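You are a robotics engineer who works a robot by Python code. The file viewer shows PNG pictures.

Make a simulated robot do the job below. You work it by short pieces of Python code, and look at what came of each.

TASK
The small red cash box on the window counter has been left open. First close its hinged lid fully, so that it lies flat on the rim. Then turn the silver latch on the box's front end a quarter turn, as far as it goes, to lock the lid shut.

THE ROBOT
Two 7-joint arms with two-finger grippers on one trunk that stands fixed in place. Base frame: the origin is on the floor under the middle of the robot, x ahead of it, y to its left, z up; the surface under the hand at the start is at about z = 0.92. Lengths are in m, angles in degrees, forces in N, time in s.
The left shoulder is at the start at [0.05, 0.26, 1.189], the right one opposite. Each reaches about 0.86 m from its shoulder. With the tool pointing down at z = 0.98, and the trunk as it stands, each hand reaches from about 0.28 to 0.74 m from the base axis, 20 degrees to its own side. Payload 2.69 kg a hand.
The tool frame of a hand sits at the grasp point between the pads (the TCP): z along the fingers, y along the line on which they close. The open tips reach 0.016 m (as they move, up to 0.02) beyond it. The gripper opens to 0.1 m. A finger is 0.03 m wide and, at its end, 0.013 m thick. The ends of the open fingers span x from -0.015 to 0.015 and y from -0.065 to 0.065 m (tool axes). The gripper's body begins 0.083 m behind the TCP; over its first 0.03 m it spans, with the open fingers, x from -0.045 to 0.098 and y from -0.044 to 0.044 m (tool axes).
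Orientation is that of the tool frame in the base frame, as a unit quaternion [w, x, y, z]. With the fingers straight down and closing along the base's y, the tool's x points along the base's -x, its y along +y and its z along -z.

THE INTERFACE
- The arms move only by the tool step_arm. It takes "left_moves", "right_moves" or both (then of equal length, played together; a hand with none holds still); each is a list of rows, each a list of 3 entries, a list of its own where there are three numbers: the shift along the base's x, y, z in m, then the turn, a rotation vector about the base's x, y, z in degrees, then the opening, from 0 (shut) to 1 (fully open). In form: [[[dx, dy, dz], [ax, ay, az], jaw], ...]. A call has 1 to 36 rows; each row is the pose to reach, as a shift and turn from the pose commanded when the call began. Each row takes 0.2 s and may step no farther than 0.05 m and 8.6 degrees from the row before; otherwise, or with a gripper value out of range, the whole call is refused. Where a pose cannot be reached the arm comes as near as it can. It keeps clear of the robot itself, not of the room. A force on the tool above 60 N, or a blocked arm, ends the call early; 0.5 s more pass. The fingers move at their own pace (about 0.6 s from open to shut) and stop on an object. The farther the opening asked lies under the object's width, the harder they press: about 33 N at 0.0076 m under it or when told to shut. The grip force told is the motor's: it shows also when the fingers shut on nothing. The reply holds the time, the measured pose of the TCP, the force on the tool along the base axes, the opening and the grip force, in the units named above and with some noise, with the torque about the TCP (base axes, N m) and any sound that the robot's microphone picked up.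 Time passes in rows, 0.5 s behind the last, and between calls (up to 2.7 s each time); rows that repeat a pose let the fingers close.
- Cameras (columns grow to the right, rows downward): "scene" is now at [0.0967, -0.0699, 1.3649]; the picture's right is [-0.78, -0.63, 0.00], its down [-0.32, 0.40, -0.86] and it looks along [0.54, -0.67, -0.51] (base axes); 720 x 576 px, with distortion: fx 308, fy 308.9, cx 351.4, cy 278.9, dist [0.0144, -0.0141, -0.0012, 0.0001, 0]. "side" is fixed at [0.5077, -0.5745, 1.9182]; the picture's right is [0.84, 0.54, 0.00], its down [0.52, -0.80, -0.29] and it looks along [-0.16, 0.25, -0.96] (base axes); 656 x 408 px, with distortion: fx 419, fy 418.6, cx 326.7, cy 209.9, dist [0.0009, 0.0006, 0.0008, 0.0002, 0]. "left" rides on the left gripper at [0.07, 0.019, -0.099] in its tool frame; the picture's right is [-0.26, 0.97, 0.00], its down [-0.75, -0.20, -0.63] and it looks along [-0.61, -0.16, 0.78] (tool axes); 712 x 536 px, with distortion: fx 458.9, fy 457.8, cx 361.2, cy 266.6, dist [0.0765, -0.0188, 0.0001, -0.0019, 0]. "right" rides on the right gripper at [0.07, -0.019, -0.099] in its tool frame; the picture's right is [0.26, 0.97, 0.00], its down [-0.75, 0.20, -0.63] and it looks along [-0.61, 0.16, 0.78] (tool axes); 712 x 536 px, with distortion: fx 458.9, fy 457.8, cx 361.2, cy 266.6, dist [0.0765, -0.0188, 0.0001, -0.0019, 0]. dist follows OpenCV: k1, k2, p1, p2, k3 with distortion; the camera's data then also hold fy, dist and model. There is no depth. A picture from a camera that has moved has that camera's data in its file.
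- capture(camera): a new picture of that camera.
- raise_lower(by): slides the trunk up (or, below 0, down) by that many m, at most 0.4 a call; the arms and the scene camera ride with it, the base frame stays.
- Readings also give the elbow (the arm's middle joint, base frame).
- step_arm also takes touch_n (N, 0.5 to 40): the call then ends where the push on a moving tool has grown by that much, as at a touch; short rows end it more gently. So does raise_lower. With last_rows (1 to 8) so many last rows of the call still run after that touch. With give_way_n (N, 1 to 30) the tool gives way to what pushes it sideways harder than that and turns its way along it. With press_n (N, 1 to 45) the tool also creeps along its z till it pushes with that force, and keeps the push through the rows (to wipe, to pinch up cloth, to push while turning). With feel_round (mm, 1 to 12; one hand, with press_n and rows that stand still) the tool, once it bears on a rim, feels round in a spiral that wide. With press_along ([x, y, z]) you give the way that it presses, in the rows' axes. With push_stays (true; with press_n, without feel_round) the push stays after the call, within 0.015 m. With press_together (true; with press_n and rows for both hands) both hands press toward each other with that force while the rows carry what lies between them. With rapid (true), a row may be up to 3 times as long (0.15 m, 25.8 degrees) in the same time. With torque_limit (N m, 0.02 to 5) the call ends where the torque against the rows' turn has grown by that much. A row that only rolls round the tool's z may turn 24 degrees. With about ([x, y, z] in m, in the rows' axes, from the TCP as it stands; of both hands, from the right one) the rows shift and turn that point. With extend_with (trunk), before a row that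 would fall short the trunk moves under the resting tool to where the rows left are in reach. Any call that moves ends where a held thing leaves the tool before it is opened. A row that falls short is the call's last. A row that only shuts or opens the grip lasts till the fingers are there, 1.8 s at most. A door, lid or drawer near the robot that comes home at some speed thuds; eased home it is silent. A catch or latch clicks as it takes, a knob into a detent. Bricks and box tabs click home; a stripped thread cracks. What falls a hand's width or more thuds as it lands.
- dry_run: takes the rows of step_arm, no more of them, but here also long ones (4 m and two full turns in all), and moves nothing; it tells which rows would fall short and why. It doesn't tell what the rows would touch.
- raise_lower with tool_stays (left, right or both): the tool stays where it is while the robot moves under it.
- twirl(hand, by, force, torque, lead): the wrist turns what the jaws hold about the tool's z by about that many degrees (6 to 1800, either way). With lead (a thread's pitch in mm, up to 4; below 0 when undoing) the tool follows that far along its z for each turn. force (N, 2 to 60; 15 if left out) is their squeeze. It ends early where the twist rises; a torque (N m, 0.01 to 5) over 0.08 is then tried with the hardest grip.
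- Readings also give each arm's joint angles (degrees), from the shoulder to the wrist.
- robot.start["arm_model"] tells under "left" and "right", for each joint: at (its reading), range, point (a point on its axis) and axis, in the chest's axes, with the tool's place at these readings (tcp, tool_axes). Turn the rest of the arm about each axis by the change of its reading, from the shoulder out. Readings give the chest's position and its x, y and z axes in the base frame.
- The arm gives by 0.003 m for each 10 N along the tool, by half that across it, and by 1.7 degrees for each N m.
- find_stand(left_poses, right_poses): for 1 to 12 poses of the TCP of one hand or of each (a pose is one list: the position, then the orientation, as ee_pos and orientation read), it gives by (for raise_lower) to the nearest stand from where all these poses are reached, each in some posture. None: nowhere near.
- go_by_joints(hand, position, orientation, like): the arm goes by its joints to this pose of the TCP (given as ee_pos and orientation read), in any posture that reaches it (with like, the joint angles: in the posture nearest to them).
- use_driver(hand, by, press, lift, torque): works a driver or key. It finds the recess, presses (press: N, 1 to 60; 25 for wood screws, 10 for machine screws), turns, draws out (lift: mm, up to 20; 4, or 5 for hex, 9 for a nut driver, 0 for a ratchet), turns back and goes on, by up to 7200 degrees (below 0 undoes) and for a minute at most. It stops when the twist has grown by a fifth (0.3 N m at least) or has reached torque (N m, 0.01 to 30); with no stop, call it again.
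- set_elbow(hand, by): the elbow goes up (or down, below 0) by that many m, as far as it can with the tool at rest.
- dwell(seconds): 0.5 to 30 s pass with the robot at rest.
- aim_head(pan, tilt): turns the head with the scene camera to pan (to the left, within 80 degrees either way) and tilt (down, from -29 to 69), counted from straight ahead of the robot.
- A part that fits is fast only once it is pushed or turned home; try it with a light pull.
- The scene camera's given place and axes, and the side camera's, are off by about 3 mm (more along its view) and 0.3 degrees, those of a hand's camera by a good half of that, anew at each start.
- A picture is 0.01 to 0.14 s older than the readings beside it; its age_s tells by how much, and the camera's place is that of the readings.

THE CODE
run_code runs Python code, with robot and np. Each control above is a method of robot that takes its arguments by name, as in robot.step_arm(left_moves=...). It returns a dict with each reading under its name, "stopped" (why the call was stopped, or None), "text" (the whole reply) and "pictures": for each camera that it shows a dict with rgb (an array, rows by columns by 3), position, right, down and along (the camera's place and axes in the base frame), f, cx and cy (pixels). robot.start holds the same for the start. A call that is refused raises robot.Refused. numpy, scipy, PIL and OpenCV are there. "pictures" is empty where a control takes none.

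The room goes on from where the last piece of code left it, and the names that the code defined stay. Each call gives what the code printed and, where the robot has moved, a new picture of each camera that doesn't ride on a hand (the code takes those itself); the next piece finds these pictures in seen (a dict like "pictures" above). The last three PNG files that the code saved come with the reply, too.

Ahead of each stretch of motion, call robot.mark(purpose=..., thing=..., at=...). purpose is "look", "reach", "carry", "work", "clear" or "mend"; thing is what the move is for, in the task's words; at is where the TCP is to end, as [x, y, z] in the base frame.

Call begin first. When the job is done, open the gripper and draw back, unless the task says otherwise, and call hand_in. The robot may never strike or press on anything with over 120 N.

Request:
begin()

```text
The code runs in /workdir/runs/start0.
time: 0.0
left_ee_pos: [0.3745, -0.0426, 1.2599]
left_orientation: [0.0, 0.0, 1.0, 0.0]
left_ft_force: [0.2, -0.4, -0.4]
left_torque: [0.0, -0.02, 0.01]
left_gripper_width: 0.1001
left_finger_force: 0.1
left_joint angles: [113.0, 0.7, -67.5, 80.5, 111.1, -114.6, 89.1]
left_elbow: [0.3526, 0.2448, 1.3244]
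right_ee_pos: [0.3234, -0.4291, 1.272]
right_orientation: [0.0, -0.001, 1.0, 0.0]
right_ft_force: [0.0, 0.4, -0.7]
right_torque: [-0.04, -0.03, -0.02]
right_gripper_width: 0.1001
right_finger_force: 0.1
right_joint angles: [11.7, 127.4, 13.4, 103.8, 133.3, -102.9, 19.6]
right_elbow: [0.027, -0.5196, 1.395]
trunk travel left (down, up): [-0.247, 0.076]
chest position: [0.0003, 0.0009, 1.1891]
chest axes: [[1.0, -0.0002, 0.0], [0.0002, 1.0, 0.0], [0.0, 0.0, 1.0]]
head pan, tilt: [-50.9, 31.0]
at 0 s; pictures: scene, side
```

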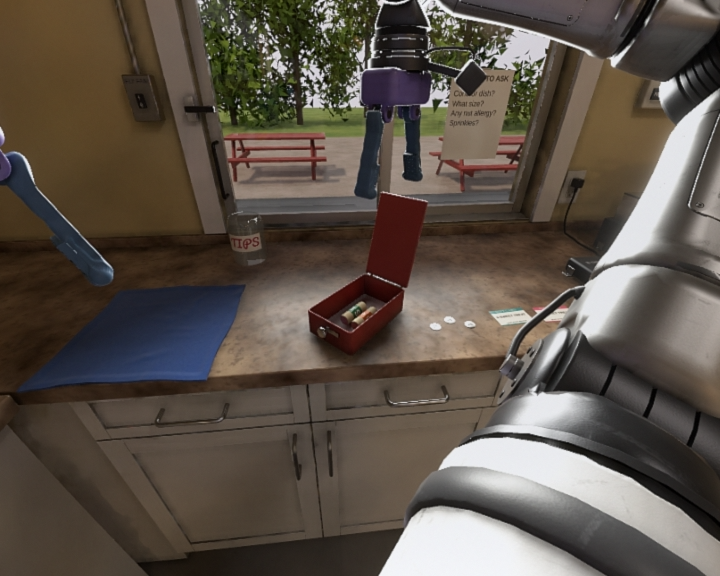

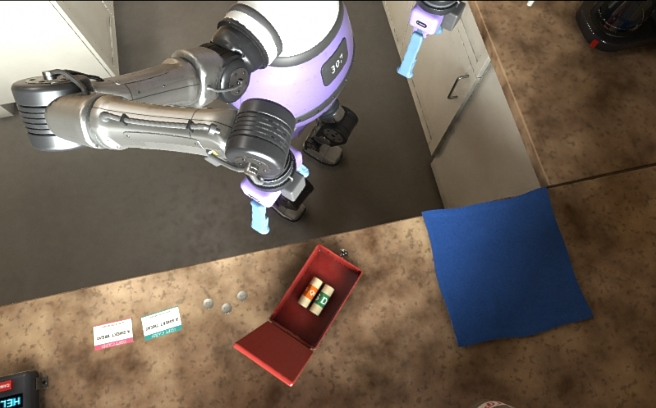

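```python
from PIL import Image
import cv2
print(robot.start.keys())
P=robot.start['pictures']
for k,v in P.items():
    print(k,{a:b for a,b in v.items() if a!='rgb'})
def crop(p,box,s,name):
    im=Image.fromarray(p['rgb']).crop(box)
    im=im.resize((im.width*s,im.height*s),Image.BICUBIC); im.save(name)
crop(P['scene'],(290,180,450,370),6,'a.png')
crop(P['side'],(220,230,380,400),6,'b.png')
r=robot.capture(camera='right')
print(r['text'])
pr=r['pictures']['right']
print({a:b for a,b in pr.items() if a!='rgb'})
Image.fromarray(pr['rgb']).save('c.png')
print(robot.start['arm_model'])
```

```text
dict_keys(['stopped', 'text', 'time', 'left_ee_pos', 'left_orientation', 'left_ft_force', 'left_torque', 'left_gripper_width', 'left_finger_force', 'left_joint angles', 'left_elbow', 'right_ee_pos', 'right_orientation', 'right_ft_force', 'right_torque', 'right_gripper_width', 'right_finger_force', 'right_joint angles', 'right_elbow', 'trunk travel left (down, up)', 'chest position', 'chest axes', 'head pan, tilt', 'pictures', 'arm_model'])
scene {'position': array([ 0.0967, -0.0699,  1.3649]), 'right': array([-0.7762, -0.6305,  0.    ]), 'down': array([-0.3243,  0.3992, -0.8576]), 'along': array([ 0.5407, -0.6657, -0.5143]), 'f': 308.0, 'cx': 351.4, 'cy': 278.9, 'fy': 308.9, 'dist': array([ 0.0144, -0.0141, -0.0012,  0.0001,  0.    ]), 'model': 'radial', 'age_s': 0.082}
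right {'position': array([ 0.2556, -0.4492,  1.3725]), 'right': array([-2.565e-01,  9.665e-01, -6.000e-04]), 'down': array([0.7519, 0.1999, 0.6282]), 'along': array([ 0.6073,  0.1606, -0.778 ]), 'f': 458.9, 'cx': 361.2, 'cy': 266.6, 'fy': 457.8, 'dist': array([ 0.0765, -0.0188,  0.0001, -0.0019,  0.    ]), 'model': 'radial', 'age_s': 0.075}
left {'position': array([ 0.3042, -0.0237,  1.3578]), 'right': array([2.594e-01, 9.658e-01, 8.000e-04]), 'down': array([ 0.7511, -0.2022,  0.6285]), 'along': array([ 0.6071, -0.1624, -0.7779]), 'f': 458.9, 'cx': 361.2, 'cy': 266.6, 'fy': 457.8, 'dist': array([ 0.0765, -0.0188,  0.0001, -0.0019,  0.    ]), 'model': 'radial', 'age_s': 0.102}
side {'position': array([ 0.5077, -0.5745,  1.9182]), 'right': array([0.8408, 0.5414, 0.    ]), 'down': array([ 0.5173, -0.8034, -0.295 ]), 'along': array([-0.1597,  0.248 , -0.9555]), 'f': 419.0, 'cx': 326.7, 'cy': 209.9, 'fy': 418.6, 'dist': array([0.0009, 0.0006, 0.0008, 0.0002, 0.    ]), 'model': 'radial', 'age_s': 0.085}
taken
{'position': array([ 0.2556, -0.4492,  1.3725]), 'right': array([-2.565e-01,  9.665e-01, -6.000e-04]), 'down': array([0.7519, 0.1999, 0.6282]), 'along': array([ 0.6073,  0.1606, -0.778 ]), 'f': 458.9, 'cx': 361.2, 'cy': 266.6, 'fy': 457.8, 'dist': array([ 0.0765, -0.0188,  0.0001, -0.0019,  0.    ]), 'model': 'radial', 'age_s': 0.075}
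{'left': {'at': [113.01, 0.65, -67.54, 80.46, 111.05, -114.55, 89.06], 'range': [[-66.0, 170.0], [-23.0, 147.0], [-147.0, 147.0], [2.0, 144.0], [-164.0, 164.0], [-115.0, 115.0], [-172.0, 172.0]], 'point': [[0.05, 0.1914, 0.0], [0.05, 0.26, 0.0], [0.1411, 0.2611, 0.0387], [0.3509, 0.2453, 0.1361], [0.3711, 0.1554, 0.1852], [0.3743, -0.0424, 0.2756], [0.3743, -0.0424, 0.2206]], 'axis': [[0.0, -1.0, 0.0], [-0.3909, 0.0, 0.9204], [-0.9204, -0.0114, -0.3909], [0.3653, -0.382, -0.8489], [-0.0148, 0.9094, -0.4156], [-0.9999, -0.0162, 0.0002], [0.0002, 0.0, 1.0]], 'slides': [False, False, False, False, False, False, False], 'tcp': [0.3742, -0.0425, 0.0706], 'tool_axes': [[-1.0, 0.0002, 0.0002], [0.0002, 1.0, 0.0], [-0.0002, 0.0, -1.0]]}, 'right': {'at': [11.66, 127.44, 13.38, 103.84, 133.25, -102.9, 19.59], 'range': [[-66.0, 170.0], [-23.0, 147.0], [-147.0, 147.0], [2.0, 144.0], [-164.0, 164.0], [-115.0, 115.0], [-172.0, 172.0]], 'point': [[0.05, -0.1914, 0.0], [0.05, -0.26, 0.0], [0.0378, -0.3386, 0.0589], [0.0278, -0.5192, 0.204], [0.1238, -0.5005, 0.2402], [0.3237, -0.4295, 0.2888], [0.3237, -0.4295, 0.2338]], 'axis': [[0.0, -1.0, 0.0], [-0.9794, 0.0, -0.2021], [-0.1229, -0.794, 0.5953], [-0.3827, 0.5914, 0.7098], [0.9185, 0.3264, 0.2232], [0.3349, -0.9423, 0.0002], [0.0001, -0.0002, -1.0]], 'slides': [False, False, False, False, False, False, False], 'tcp': [0.3237, -0.4295, 0.0838], 'tool_axes': [[-1.0, 0.0004, -0.0001], [0.0004, 1.0, -0.0002], [0.0001, -0.0002, -1.0]]}}
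at 0 s; pictures: a.png, b.png, c.png
```

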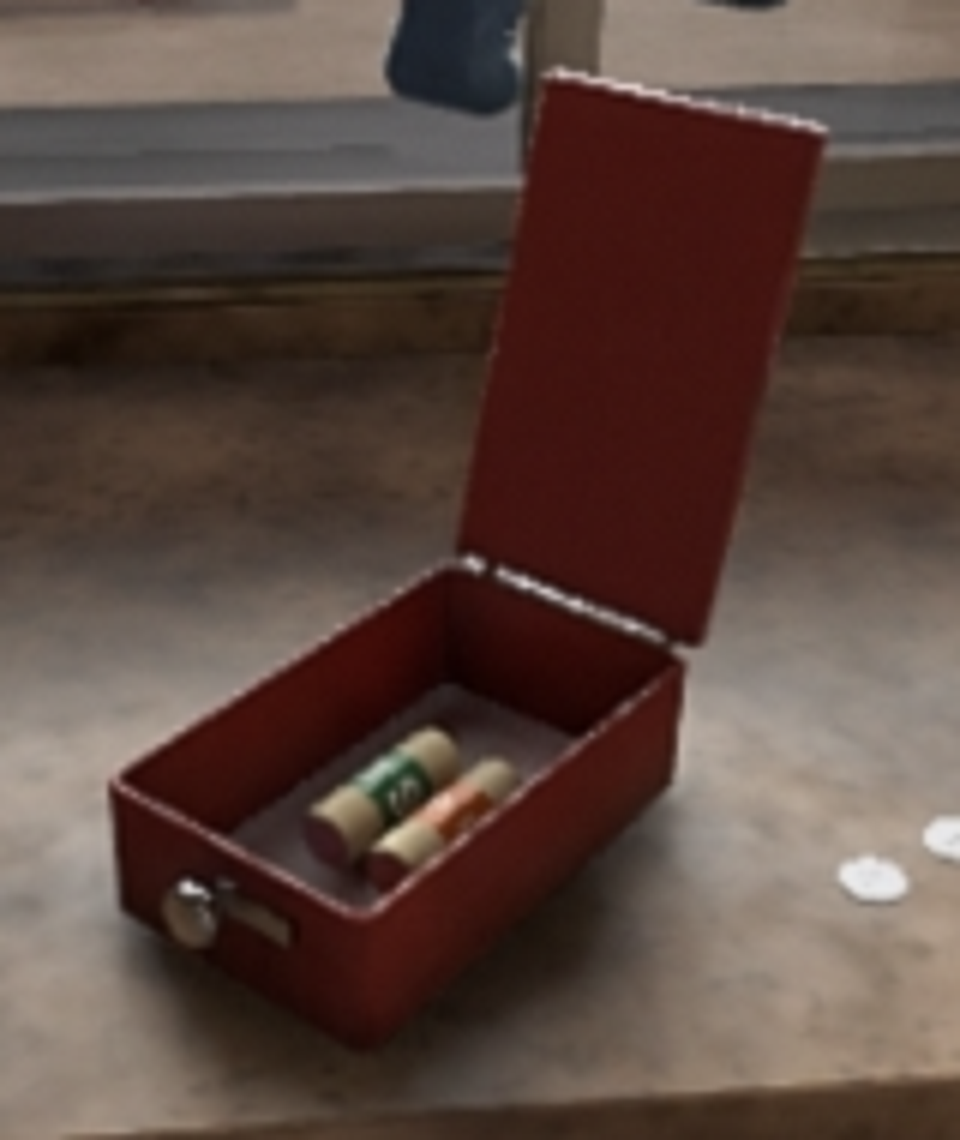

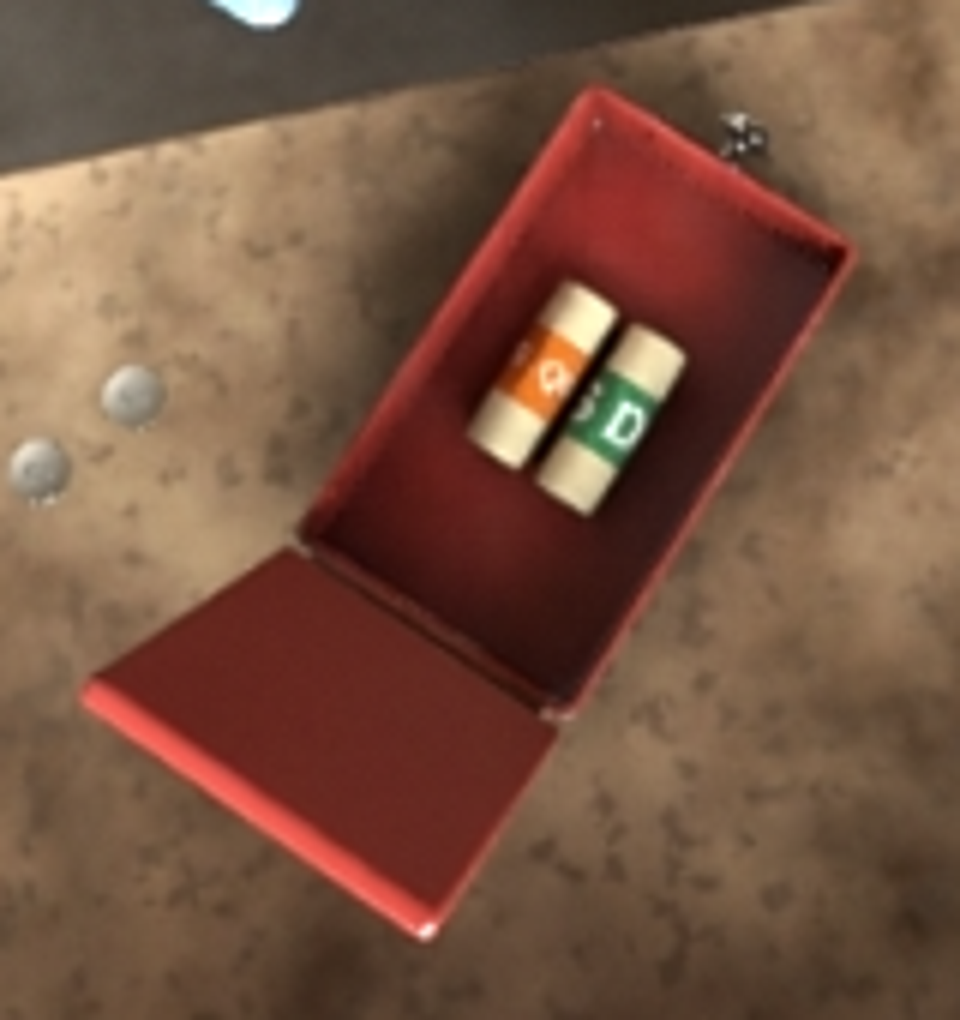

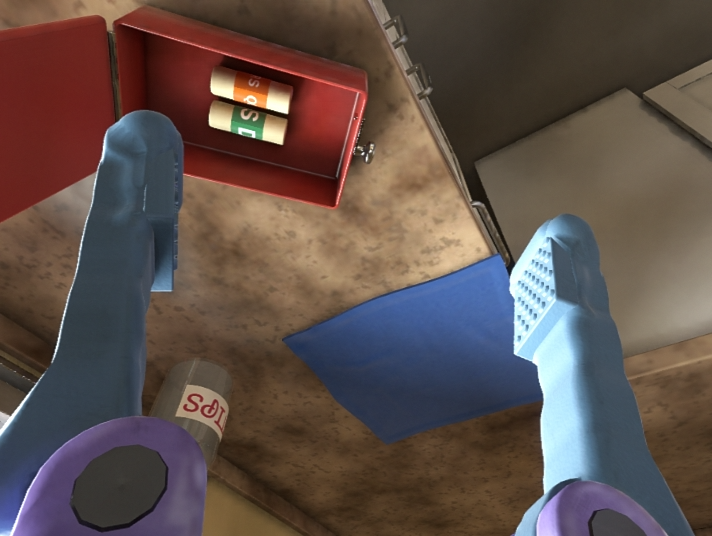

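```python
def K(p): return np.array([[p['f'],0,p['cx']],[0,p.get('fy',p['f']),p['cy']],[0,0,1.]])
def Rm(p): return np.array([p['right'],p['down'],p['along']])
def ray(p,uv):
    n=cv2.undistortPoints(np.array([[uv]],float),K(p),np.array(p['dist']))[0,0]
    d=Rm(p).T@np.array([n[0],n[1],1]); return np.array(p['position']),d/np.linalg.norm(d)
def proj(p,X):
    X=np.atleast_2d(X); c=(X-p['position'])@Rm(p).T
    return cv2.projectPoints(c,np.zeros(3),np.zeros(3),K(p),np.array(p['dist']))[0][:,0]
def tri(obs):
    A=np.zeros((3,3));b=np.zeros(3)
    for p,uv in obs:
        o,d=ray(p,uv);M=np.eye(3)-np.outer(d,d);A+=M;b+=M@o
    X=np.linalg.solve(A,b)
    return X,[np.round(proj(p,X)[0]-uv,1) for p,uv in obs]
def onz(p,uv,z):
    o,d=ray(p,uv); return o+d*(z-o[2])/d[2]
S=P['scene'];D=P['side']
s=lambda x,y:(290+(x+.5)/6-.5,180+(y+.5)/6-.5)
d=lambda x,y:(220+(x+.5)/6-.5,230+(y+.5)/6-.5)
pts={'front +x':[(S,s(112,783)),(D,d(857,250)),(pr,(337,208))],
'front -x':[(S,s(362,920)),(D,d(594,84)),(pr,(367,90))],
'back -x':[(S,s(686,660)),(D,d(298,535)),(pr,(114,22))],
'back +x':[(S,s(450,562)),(D,d(570,720))],
'lid +x':[(S,s(548,72)),(D,d(430,938))],
'lid -x':[(S,s(828,132)),(D,d(82,695))],
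'knob':[(S,s(190,914)),(D,d(744,132)),(pr,(368,153))],
'coin':[(S,s(873,878)),(D,d(133,395))],
}
np.set_printoptions(precision=4,suppress=True)
for k,v in pts.items(): print(k,*tri(v))
def avg(cam,n=8):
    ps=[robot.capture(camera=cam)['pictures'][cam] for i in range(n)]
    p=dict(ps[-1]); p['rgb']=np.mean([q['rgb'] for q in ps],0).round().astype(np.uint8); return p
S1=avg('scene');R1=avg('right');L1=avg('left')
def crop(p,box,s,name,g=1):
    im=Image.fromarray((255*(p['rgb']/255.)**g).astype(np.uint8)).crop(box)
    im=im.resize((im.width*s,im.height*s),Image.BICUBIC); im.save(name)
crop(S1,(302,300,362,360),16,'a.png',.6)
crop(R1,(325,100,395,190),12,'b.png',.7)
crop(L1,(0,0,712,536),1,'c.png',.7)
```

```text
front +x [ 0.494  -0.4111  0.9812] [array([-1.8, -0.3]), array([-1.3,  0.3]), array([-0.2, -0.8])]
front -x [ 0.3781 -0.4109  0.9819] [array([-0.3,  0.1]), array([-0.8,  0.4]), array([1.1, 1.4])]
back -x [ 0.3797 -0.6069  0.9802] [array([-0.8, -0.3]), array([-0.3,  0.2]), array([ 0.1, -2.3])]
back +x [ 0.495  -0.6079  0.9803] [array([-1.2,  0. ]), array([-1.4,  0.1])]
lid +x [ 0.4971 -0.6691  1.1699] [array([-0.6,  0. ]), array([-0.9,  0.1])]
lid -x [ 0.3783 -0.6697  1.1689] [array([-0.7,  0.1]), array([-0.8, -0. ])]
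knob [ 0.4361 -0.3929  0.9663] [array([-0.4, -0.4]), array([-0.3,  0.7]), array([ 2. , -0.8])]
coin [ 0.2882 -0.5997  0.9248] [array([ 0., -0.]), array([0., 0.])]
at 0 s; pictures: a.png, b.png, c.png
```

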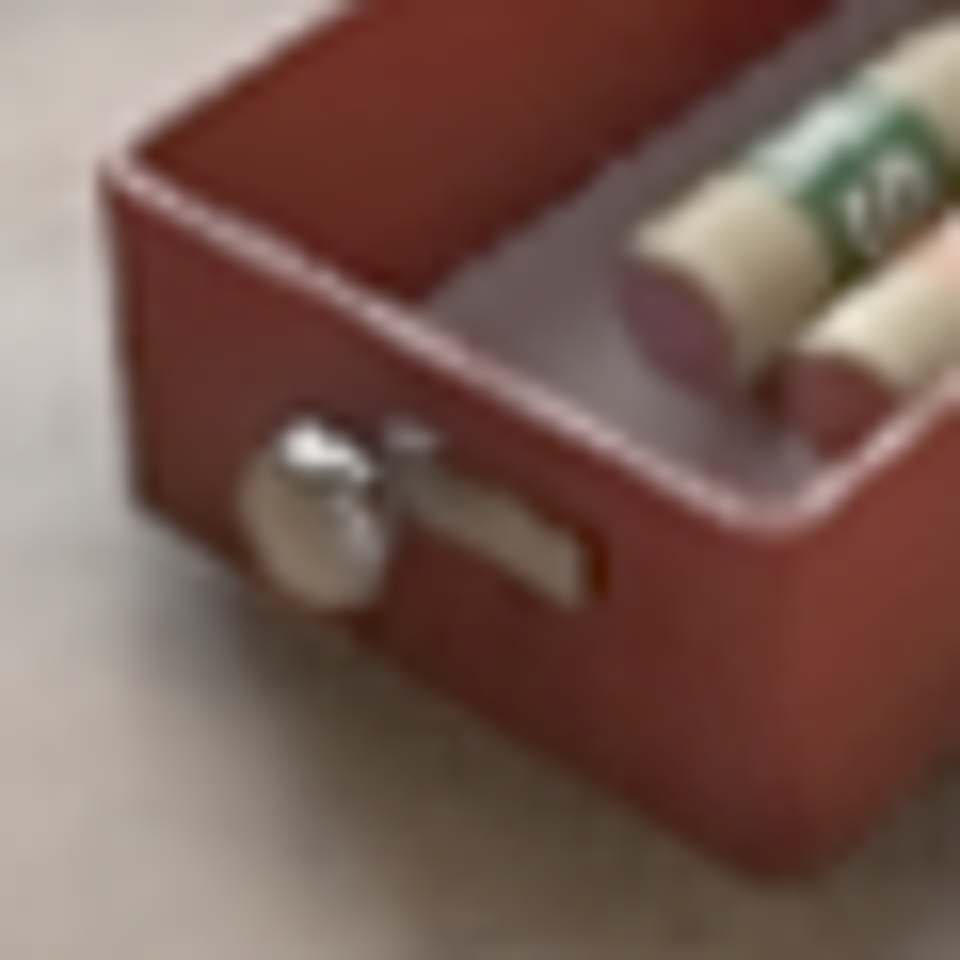

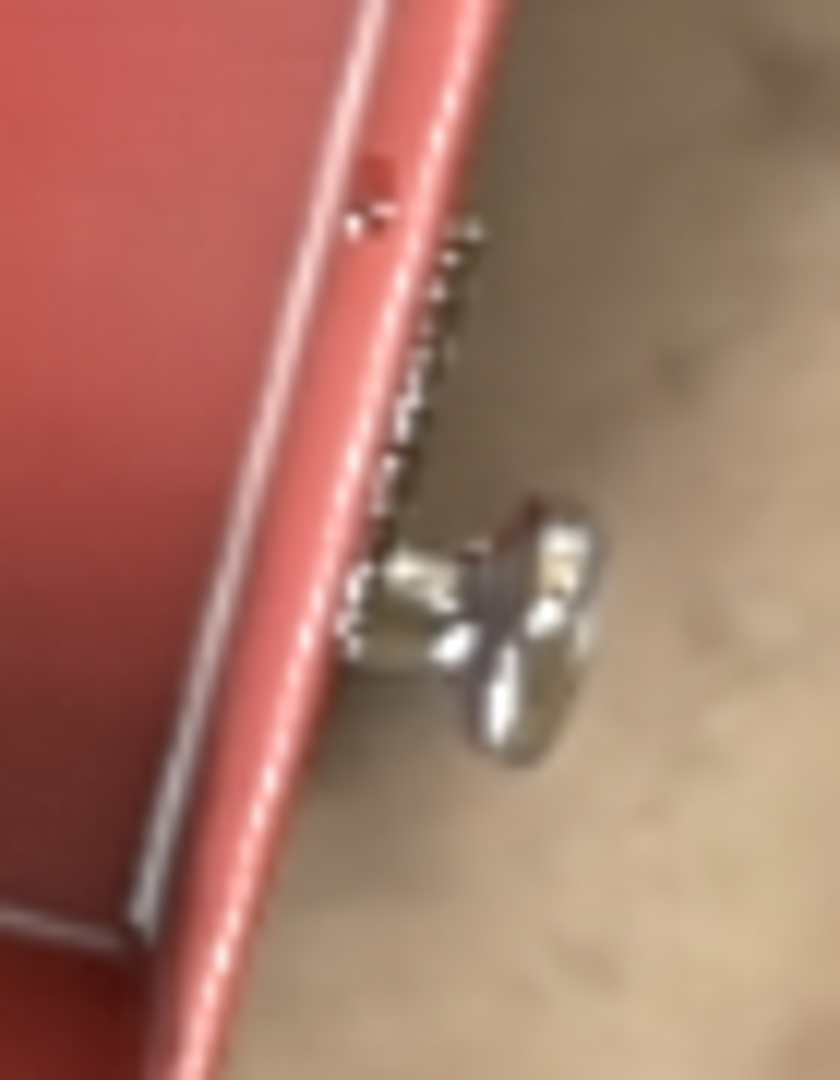

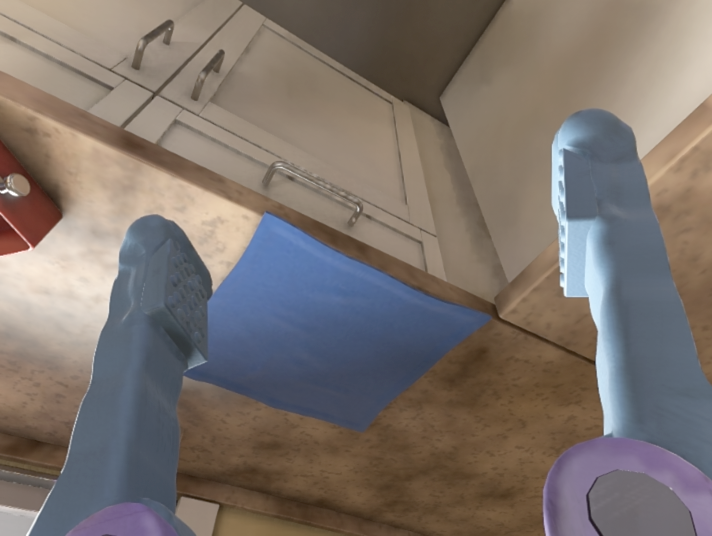

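```python
crop(L1,(0,130,80,270),8,'a.png',.7)
crop(R1,(0,0,200,240),5,'b.png',.7)
D1=avg('side')
crop(D1,(315,235,370,285),18,'c.png',.7)
for uv in [(0,305),(200,266),(424,215)]: print(onz(D,uv,.922))
for uv in [(424,211),(547,188),(592,318),(459,346),(480,25),(540,180)]: print(onz(D,uv,.922))
print(onz(S,(249,262),.922), onz(S,(300,241),.922),onz(S,(500,233),.922))
```

```text
[-0.1721 -0.9212  0.922 ]
[ 0.1626 -0.5978  0.922 ]
[ 0.5511 -0.1965  0.922 ]
[ 0.5461 -0.1874  0.922 ]
[0.7779 0.0346 0.922 ]
[ 0.9956 -0.2042  0.922 ]
[ 0.7669 -0.4249  0.922 ]
[0.4102 0.3929 0.922 ]
[0.7541 0.045  0.922 ]
[ 0.8697 -0.5228  0.922 ] [ 0.865  -0.7296  0.922 ] [ 0.3428 -1.2447  0.922 ]
at 0 s; pictures: a.png, b.png, c.png
```

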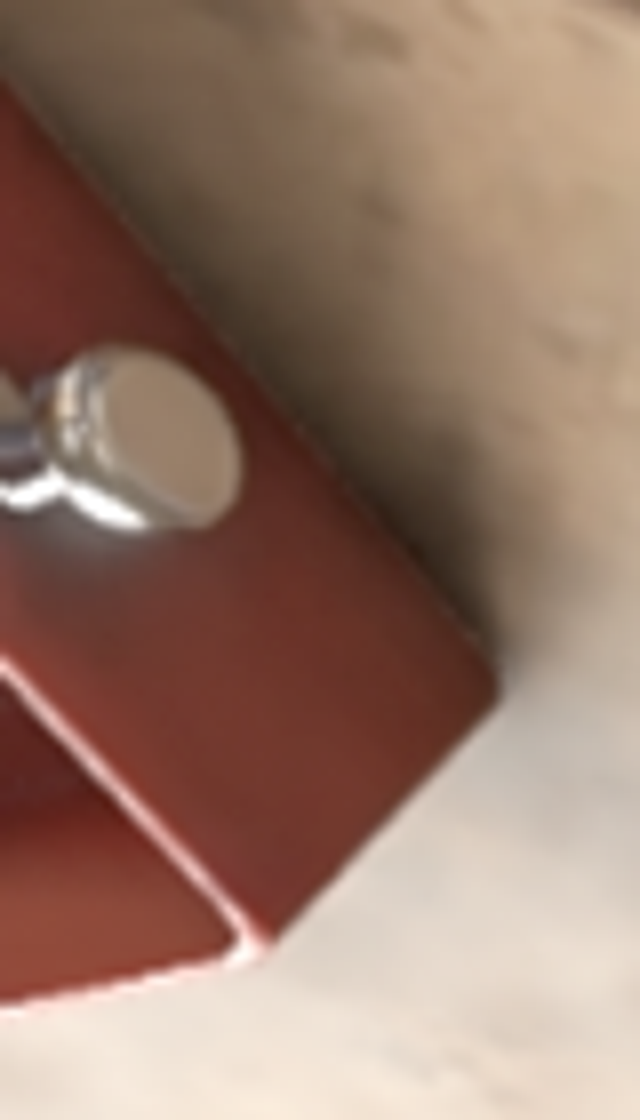

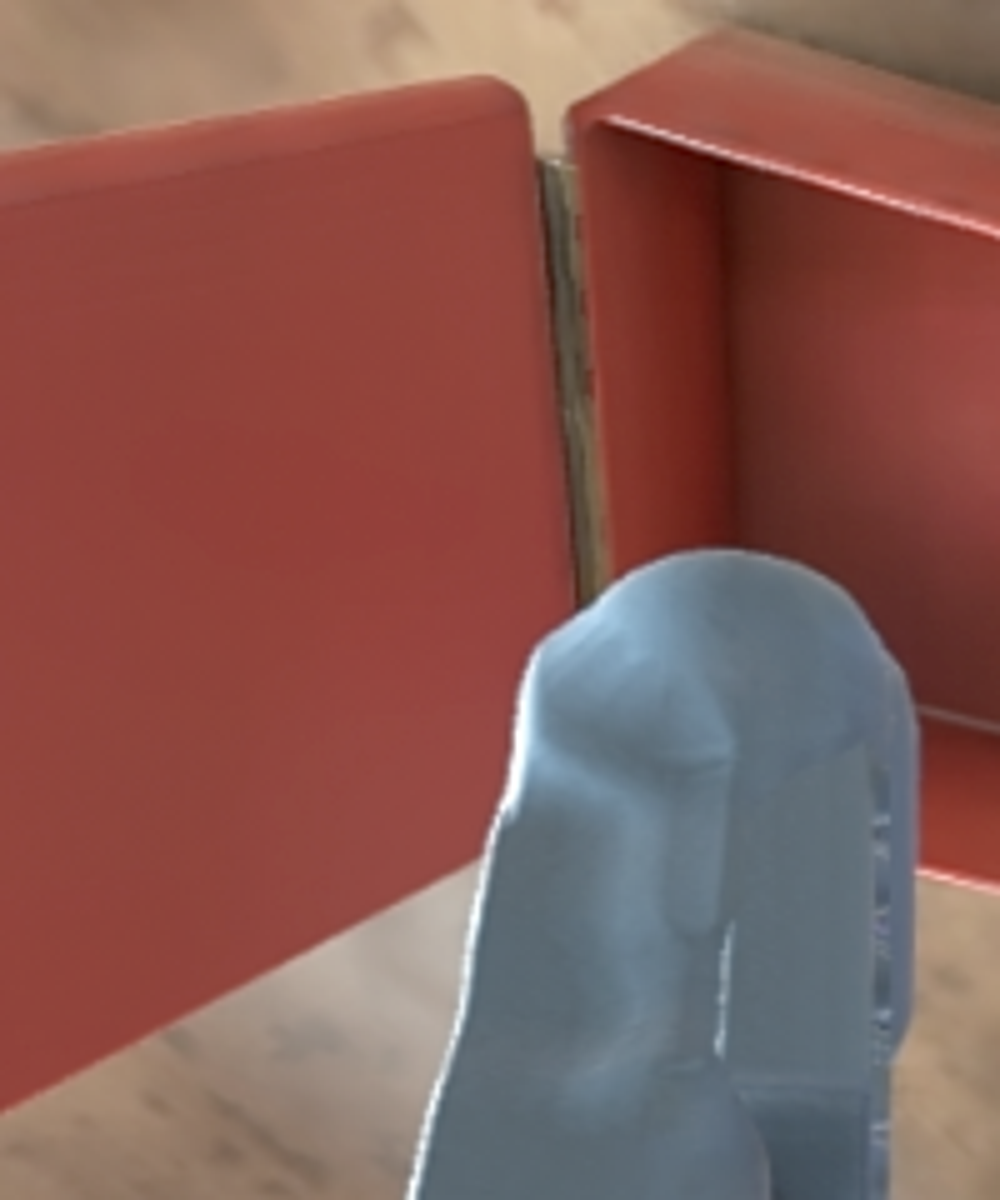

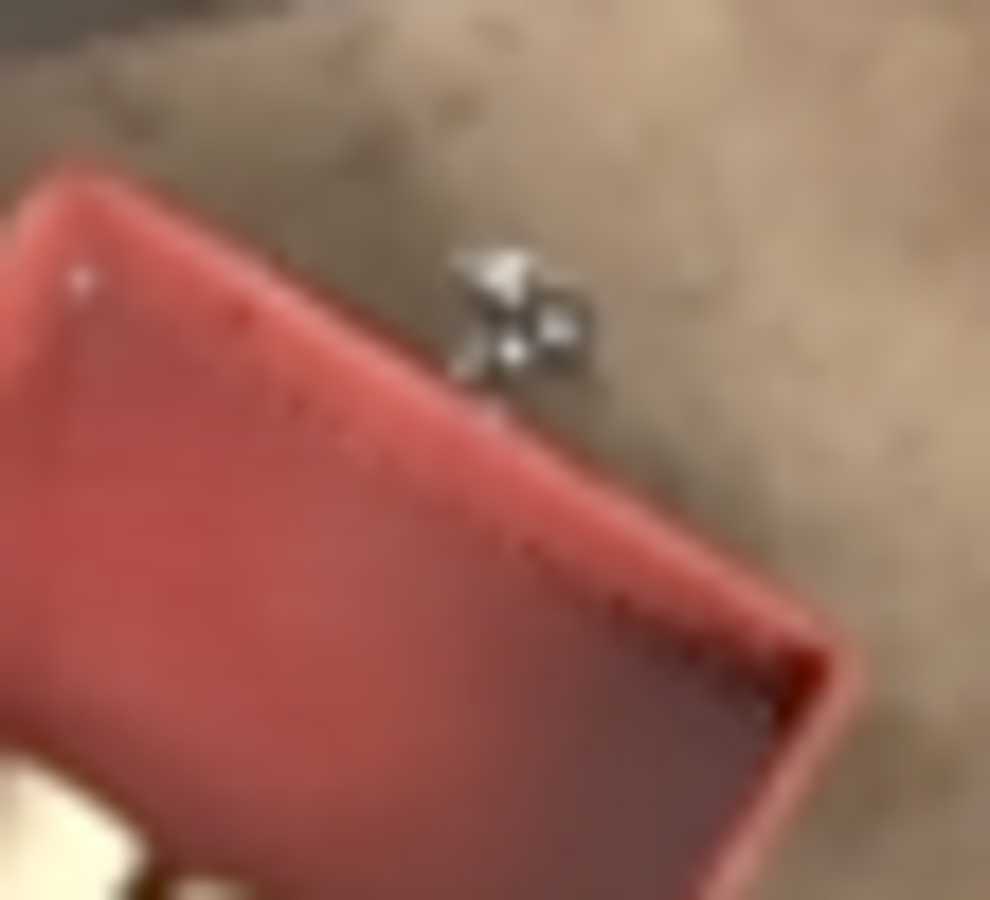

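```python
from scipy.spatial.transform import Rotation as Ro, Slerp
c2=lambda x0,y0,s:(lambda x,y:(x0+(x+.5)/s-.5,y0+(y+.5)/s-.5))
l=c2(0,130,8); s2=c2(302,300,16); r2=c2(325,100,12); d2=c2(315,235,18)
print('knob face',tri([(L1,l(170,438)),(S1,s2(305,530)),(R1,r2(575,645)),(D1,d2(545,272))]))
print('knob face hands',tri([(L1,l(170,438)),(R1,r2(575,645))]))
print('corner top',tri([(L1,l(272,945)),(R1,(337,208))]))
print('corner bottom',tri([(L1,l(503,700)),(S1,s2(132,505))]))
def ony(p,uv,y):
    o,d=ray(p,uv); return o+d*(y-o[1])/d[1]
def onx(p,uv,x):
    o,d=ray(p,uv); return o+d*(x-o[0])/d[0]
for n,uv in dict(k1=(565,495),k2=(510,770),back=(465,680),front=(590,660),armend=(470,215),hook=(350,220),stem=(350,610)).items(): print(n,onz(R1,r2(*uv),.965))
r3=c2(0,0,5)
print('hinge',onz(R1,r3(558,162),.983),onz(R1,r3(592,580),.983), tri([(R1,r3(558,162)),(S,s(668,638))]))
R0=Ro.from_matrix(np.diag([-1,1,-1.]))
Rx=lambda a:Ro.from_rotvec([a,0,0],degrees=True)
Ry=lambda a:Ro.from_rotvec([0,a,0],degrees=True)
Rz=lambda a:Ro.from_rotvec([0,0,a],degrees=True)
def q2R(q): return Ro.from_quat([q[1],q[2],q[3],q[0]])
def Rlid(beta,al): return Rx(-beta)*Ry(-al)*R0
def Rknob(phi,al): return Ry(phi)*Rlid(90,al)
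print(Rlid(90,30).as_matrix())
cur=[np.array(robot.start['right_ee_pos']),q2R(robot.start['right_orientation'])]
def rows(poses,cur):
    return [[(np.array(p)-cur[0]).tolist(),(R*cur[1].inv()).as_rotvec(degrees=True).tolist(),float(j)] for p,R,j in poses]
H=np.array([.436,-.612,.983]); KN=np.array([.436,-.386,.965])
u=lambda t:np.array([0,np.cos(np.radians(t)),np.sin(np.radians(t))])
for al in (15,30,45):
  for ph0 in (0,30):
    ps=[(H+.25*u(107),Rlid(-12,al),.4)]
    for t in np.linspace(107,7,11): ps.append((H+.195*u(t),Rlid(np.interp(t,[7,107],[75,-12]),al),.2))
    ps.append((H+.24*u(5),Rlid(75,al),.2))
    for ph in np.linspace(ph0,ph0+95,6): ps.append((KN,Rknob(ph,al),.2))
    r=robot.dry_run(right_moves=rows(ps,cur)); print(al,ph0,r['text'])
print(r.keys())
```

```text
knob face (array([ 0.4353, -0.3882,  0.9652]), [array([-1.7,  2.4]), array([-1.1,  0.7]), array([ 2.6, -1.3]), array([-0.8,  0.9])])
knob face hands (array([ 0.4368, -0.3896,  0.9611]), [array([0.8, 2. ]), array([ 0.7, -2. ])])
corner top (array([ 0.4936, -0.4106,  0.9797]), [array([0.5, 1.7]), array([ 0.5, -1.8])])
corner bottom (array([ 0.4933, -0.4136,  0.9211]), [array([-1.1,  0.8]), array([-0.2,  0.6])])
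k1 [ 0.4255 -0.3943  0.965 ]
k2 [ 0.4488 -0.3923  0.965 ]
back [ 0.4423 -0.3978  0.965 ]
front [ 0.4381 -0.3887  0.965 ]
armend [ 0.4063 -0.4071  0.965 ]
hook [ 0.409  -0.4157  0.965 ]
stem [ 0.4389 -0.4081  0.965 ]
hinge [ 0.3881 -0.6086  0.983 ] [ 0.4537 -0.6088  0.983 ] (array([ 0.3866, -0.6072,  0.9864]), [array([-0.2, -0.4]), array([-0.1, -0. ])])
[[-0.866  0.     0.5  ]
 [-0.5    0.    -0.866]
 [-0.    -1.    -0.   ]]
15 0 right hand would fall short: row 13, 14, 15, 16, 17, 18, 19 (row 13: joint 1, 2, 6 at its end (1 is at the shoulder); short by 0.034 m and 0.0 degrees; another posture of the arm reaches the last pose; with extend_with the robot looks for a place from which the rows are in reach)
15 30 right hand would fall short: row 13, 14, 15, 16, 17, 18, 19 (row 13: joint 1, 2, 6 at its end (1 is at the shoulder); short by 0.034 m and 0.0 degrees; another posture of the arm reaches the last pose; with extend_with the robot looks for a place from which the rows are in reach)
30 0 right hand would fall short: row 13, 14, 15, 16, 17, 18, 19 (row 13: joint 1, 2, 6 at its end (1 is at the shoulder); short by 0.011 m and 0.0 degrees; another posture of the arm reaches the last pose; with extend_with the robot looks for a place from which the rows are in reach)
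30 30 right hand would fall short: row 13, 14, 15, 16, 17, 18, 19 (row 13: joint 1, 2, 6 at its end (1 is at the shoulder); short by 0.011 m and 0.0 degrees; another posture of the arm reaches the last pose; with extend_with the robot looks for a place from which the rows are in reach)
45 0 right hand would fall short: row 19 (row 19: the arm would meet the robot's body; short by 0.0 m and 13.0 degrees; another posture of the arm reaches the last pose; with extend_with the robot looks for a place from which the rows are in reach)
45 30 right hand would fall short: row 19 (row 19: joint 1, 2 at its end (1 is at the shoulder); short by 0.001 m and 12.0 degrees; another posture of the arm reaches the last pose; with extend_with the robot looks for a place from which the rows are in reach)
dict_keys(['stopped', 'text', 'right hand would fall short', 'pictures'])
at 0 s; pictures: scene, side
```

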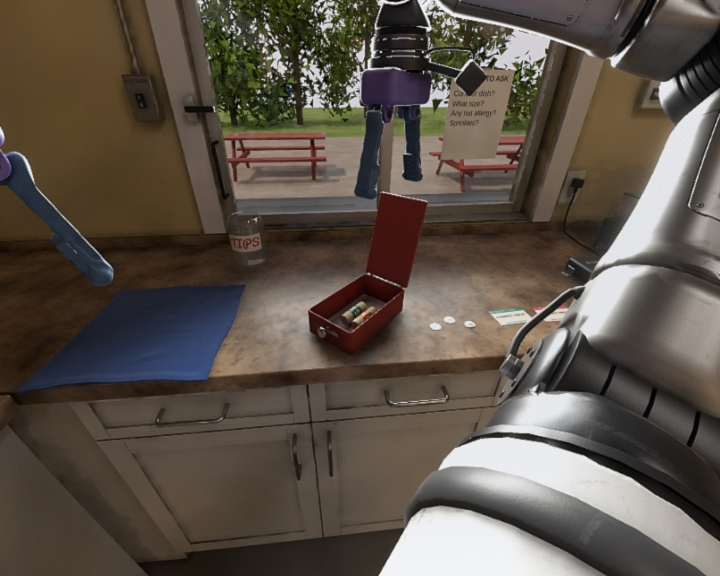

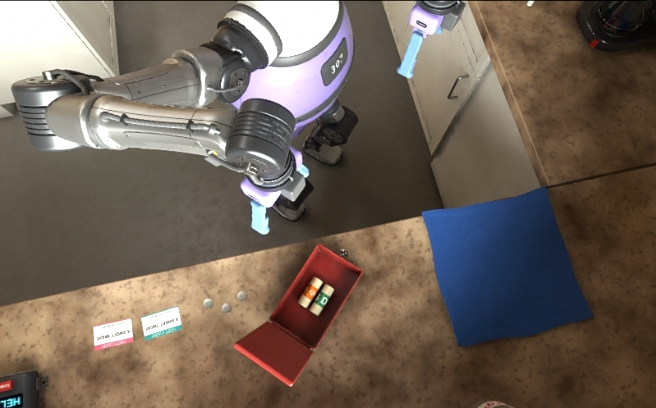

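```python
curL=[np.array(robot.start['left_ee_pos']),q2R(robot.start['left_orientation'])]
AM=robot.start['arm_model']
def fk(h,q,chest=np.array(robot.start['chest position'])):
    m=AM[h];R=np.eye(3);t=np.zeros(3);pts=[]
    for i in range(7):
        p=np.array(m['point'][i]);a=np.array(m['axis'][i]);a=a/np.linalg.norm(a)
        pts.append(R@p+t+chest)
        Ri=Ro.from_rotvec(a*(q[i]-m['at'][i]),degrees=True).as_matrix()
        t=R@(p-Ri@p)+t;R=R@Ri
    return R@np.array(m['tcp'])+t+chest,R@np.array(m['tool_axes']).T,np.array(pts)
for al in (0,10,20):
  for ph0 in (0,45,90):
    R=Rknob(ph0,al)
    ps=[]
    sl=Slerp([0,1],Ro.concatenate([curL[1],R]))
    pre=KN-.06*R.as_matrix()[:,2]
    for t in np.linspace(0,1,7)[1:]: ps.append((curL[0]+t*(pre-curL[0]),sl(t),.5))
    for ph in np.linspace(ph0,ph0+100,6): ps.append((KN,Rknob(ph,al),.2))
    ps.append((KN+[0,.05,.01],Rknob(ph,al),.4))
    r=robot.dry_run(left_moves=rows(ps,curL)); print(al,ph0,r['text'])
for al in (30,40,50,60):
  for be in (60,70,80):
    ps=[(H+.25*u(107),Rlid(-12,al),.4)]
    for t in np.linspace(107,7,11): ps.append((H+.195*u(t),Rlid(np.interp(t,[7,107],[be,-12]),al),.2))
    ps.append((H+.235*u(5),Rlid(be,al),.2))
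    r=robot.dry_run(right_moves=rows(ps,cur)); print(al,be,r['text'])
```

```text
0 0 left hand would fall short: row 7, 8, 9, 10, 11, 12 (row 7: the arm would meet the robot's body; short by 0.03 m and 0.0 degrees; another posture of the arm reaches the last pose; with extend_with the robot looks for a place from which the rows are in reach)
0 45 left hand would fall short: row 7, 8, 9, 10, 11, 12 (row 7: the arm would meet the robot's body; short by 0.029 m and 0.0 degrees; another posture of the arm reaches the last pose; with extend_with the robot looks for a place from which the rows are in reach)
0 90 left hand would fall short: row 7, 8, 9, 10, 11, 12 (row 7: the arm would meet the robot's body; short by 0.03 m and 0.0 degrees; another posture of the arm reaches the last pose; with extend_with the robot looks for a place from which the rows are in reach)
10 0 left hand would fall short: row 10, 11, 12, 13 (row 10: joint 2, 7 at its end (1 is at the shoulder); short by 0.003 m and 6.0 degrees; another posture of the arm reaches the last pose; with extend_with the robot looks for a place from which the rows are in reach)
10 45 left hand would fall short: row 10, 11, 12 (row 10: joint 2 at its end (1 is at the shoulder); short by 0.002 m and 22.0 degrees; another posture of the arm reaches the last pose; with extend_with the robot looks for a place from which the rows are in reach)
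10 90 left hand would fall short: row 7, 8, 9, 10, 11, 12, 13 (row 7: the arm would meet the robot's body; short by 0.018 m and 0.0 degrees; another posture of the arm reaches the last pose; with extend_with the robot looks for a place from which the rows are in reach)
20 0 left hand would fall short: row 10, 11, 12 (row 10: joint 2, 5 at its end (1 is at the shoulder); short by 0.002 m and 10.0 degrees; another posture of the arm reaches the last pose; with extend_with the robot looks for a place from which the rows are in reach)
20 45 left hand would fall short: row 9, 10, 11, 12, 13 (row 9: joint 2 at its end (1 is at the shoulder); short by 0.001 m and 10.0 degrees; another posture of the arm reaches the last pose; with extend_with the robot looks for a place from which the rows are in reach)
20 90 left hand would fall short: row 7, 8, 9, 10, 11, 12, 13 (row 7: joint 2 at its end (1 is at the shoulder); short by 0.006 m and 0.0 degrees; the last pose is in reach with the trunk moved by -0.05 m; with extend_with the robot looks for a place from which the rows are in reach)
30 60 every row is in reach
30 70 every row is in reach
30 80 right hand would fall short: row 13 (row 13: joint 1, 2, 6 at its end (1 is at the shoulder); short by 0.03 m and 0.0 degrees; another posture of the arm reaches the last pose; with extend_with the robot looks for a place from which the rows are in reach)
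40 60 every row is in reach
40 70 every row is in reach
40 80 right hand would fall short: row 13 (row 13: joint 1, 2, 6 at its end (1 is at the shoulder); short by 0.012 m and 0.0 degrees; another posture of the arm reaches the last pose; with extend_with the robot looks for a place from which the rows are in reach)
50 60 every row is in reach
50 70 every row is in reach
50 80 every row is in reach
60 60 every row is in reach
60 70 right hand would fall short: row 10 (row 10: joint 4 at its end (1 is at the shoulder); short by 0.012 m and 3.0 degrees; another posture of the arm reaches the last pose; with extend_with the robot looks for a place from which the rows are in reach)
60 80 right hand would fall short: row 10 (row 10: joint 4 at its end (1 is at the shoulder); short by 0.026 m and 7.0 degrees; another posture of the arm reaches the last pose; with extend_with the robot looks for a place from which the rows are in reach)
at 0 s; pictures: scene, side
```

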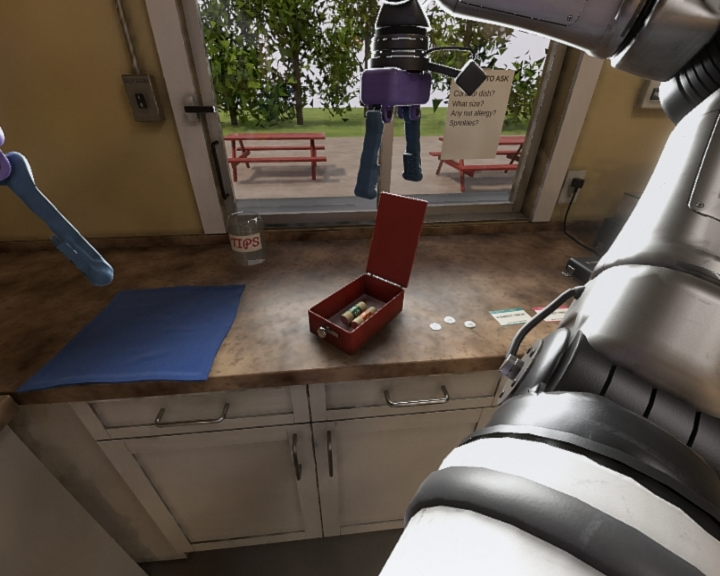

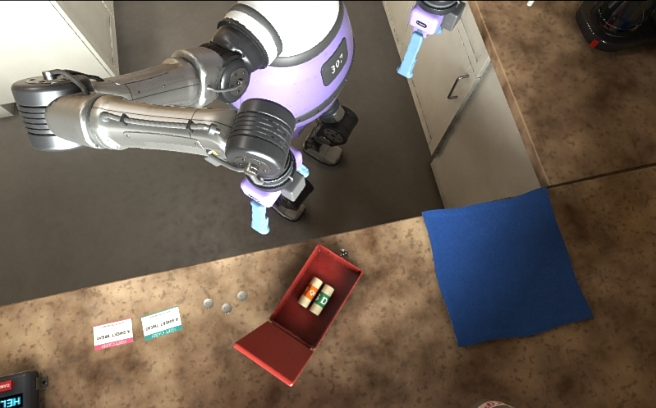

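```python
import io
def short(t): return t.replace('(1 is at the shoulder)','').split('; another')[0].split('; with extend')[0]
for al,be in ((45,75),):
 for ak in (45,55,65,75,90):
  for ph0 in (0,15,30,45):
    ps=[(H+.25*u(107),Rlid(-12,al),.4)]
    for t in np.linspace(107,7,11): ps.append((H+.195*u(t),Rlid(np.interp(t,[7,107],[be,-12]),al),.2))
    ps.append((H+.235*u(5),Rlid(be,al),.2))
    R=Rknob(ph0,ak)
    ps.append((KN-.04*R.as_matrix()[:,2],R,.4))
    for ph in np.linspace(ph0,ph0+110,12): ps.append((KN,Rknob(ph,ak),.2))
    r=robot.dry_run(right_moves=rows(ps,cur)); print(ak,ph0,short(r['text']))
crop(R1,(480,190,660,420),5,'a.png',.8)
crop(R1,(60,90,240,320),5,'b.png',.6)
crop(S1,(335,20,495,210),6,'c.png',.6)
```

```text
45 0 right hand would fall short: row 24, 25, 26 (row 24: the arm would meet the robot's body; short by 0.0 m and 8.0 degrees
45 15 right hand would fall short: row 23, 24, 25, 26 (row 23: the arm would meet the robot's body; short by 0.0 m and 13.0 degrees
45 30 right hand would fall short: row 21, 22, 23, 24, 25, 26 (row 21: the arm would meet the robot's body; short by 0.0 m and 7.0 degrees
45 45 right hand would fall short: row 20, 21, 22, 23, 24, 25, 26 (row 20: the arm would meet the robot's body; short by 0.0 m and 13.0 degrees; the last pose is in reach with the trunk moved by 0.05 m
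55 0 every row is in reach
55 15 every row is in reach
55 30 every row is in reach
55 45 right hand would fall short: row 26 (row 26: joint 3, 6 at its end ; short by 0.001 m and 4.0 degrees; the last pose is in reach with the trunk moved by 0.05 m
65 0 every row is in reach
65 15 every row is in reach
65 30 right hand would fall short: row 14 (row 14: joint 4 at its end ; short by 0.012 m and 12.0 degrees
65 45 right hand would fall short: row 26 (row 26: joint 3, 6 at its end ; short by 0.002 m and 4.0 degrees
75 0 every row is in reach
75 15 right hand would fall short: row 14 (row 14: joint 4 at its end ; short by 0.01 m and 7.0 degrees
75 30 right hand would fall short: row 14 (row 14: joint 4 at its end ; short by 0.02 m and 22.0 degrees
75 45 right hand would fall short: row 14, 26 (row 14: joint 4 at its end ; short by 0.016 m and 28.0 degrees
90 0 every row is in reach
90 15 every row is in reach
90 30 right hand would fall short: row 14 (row 14: joint 4 at its end ; short by 0.025 m and 34.0 degrees
90 45 right hand would fall short: row 14, 26 (row 14: joint 4 at its end ; short by 0.021 m and 41.0 degrees
at 0 s; pictures: scene, side, a.png, b.png, c.png
```

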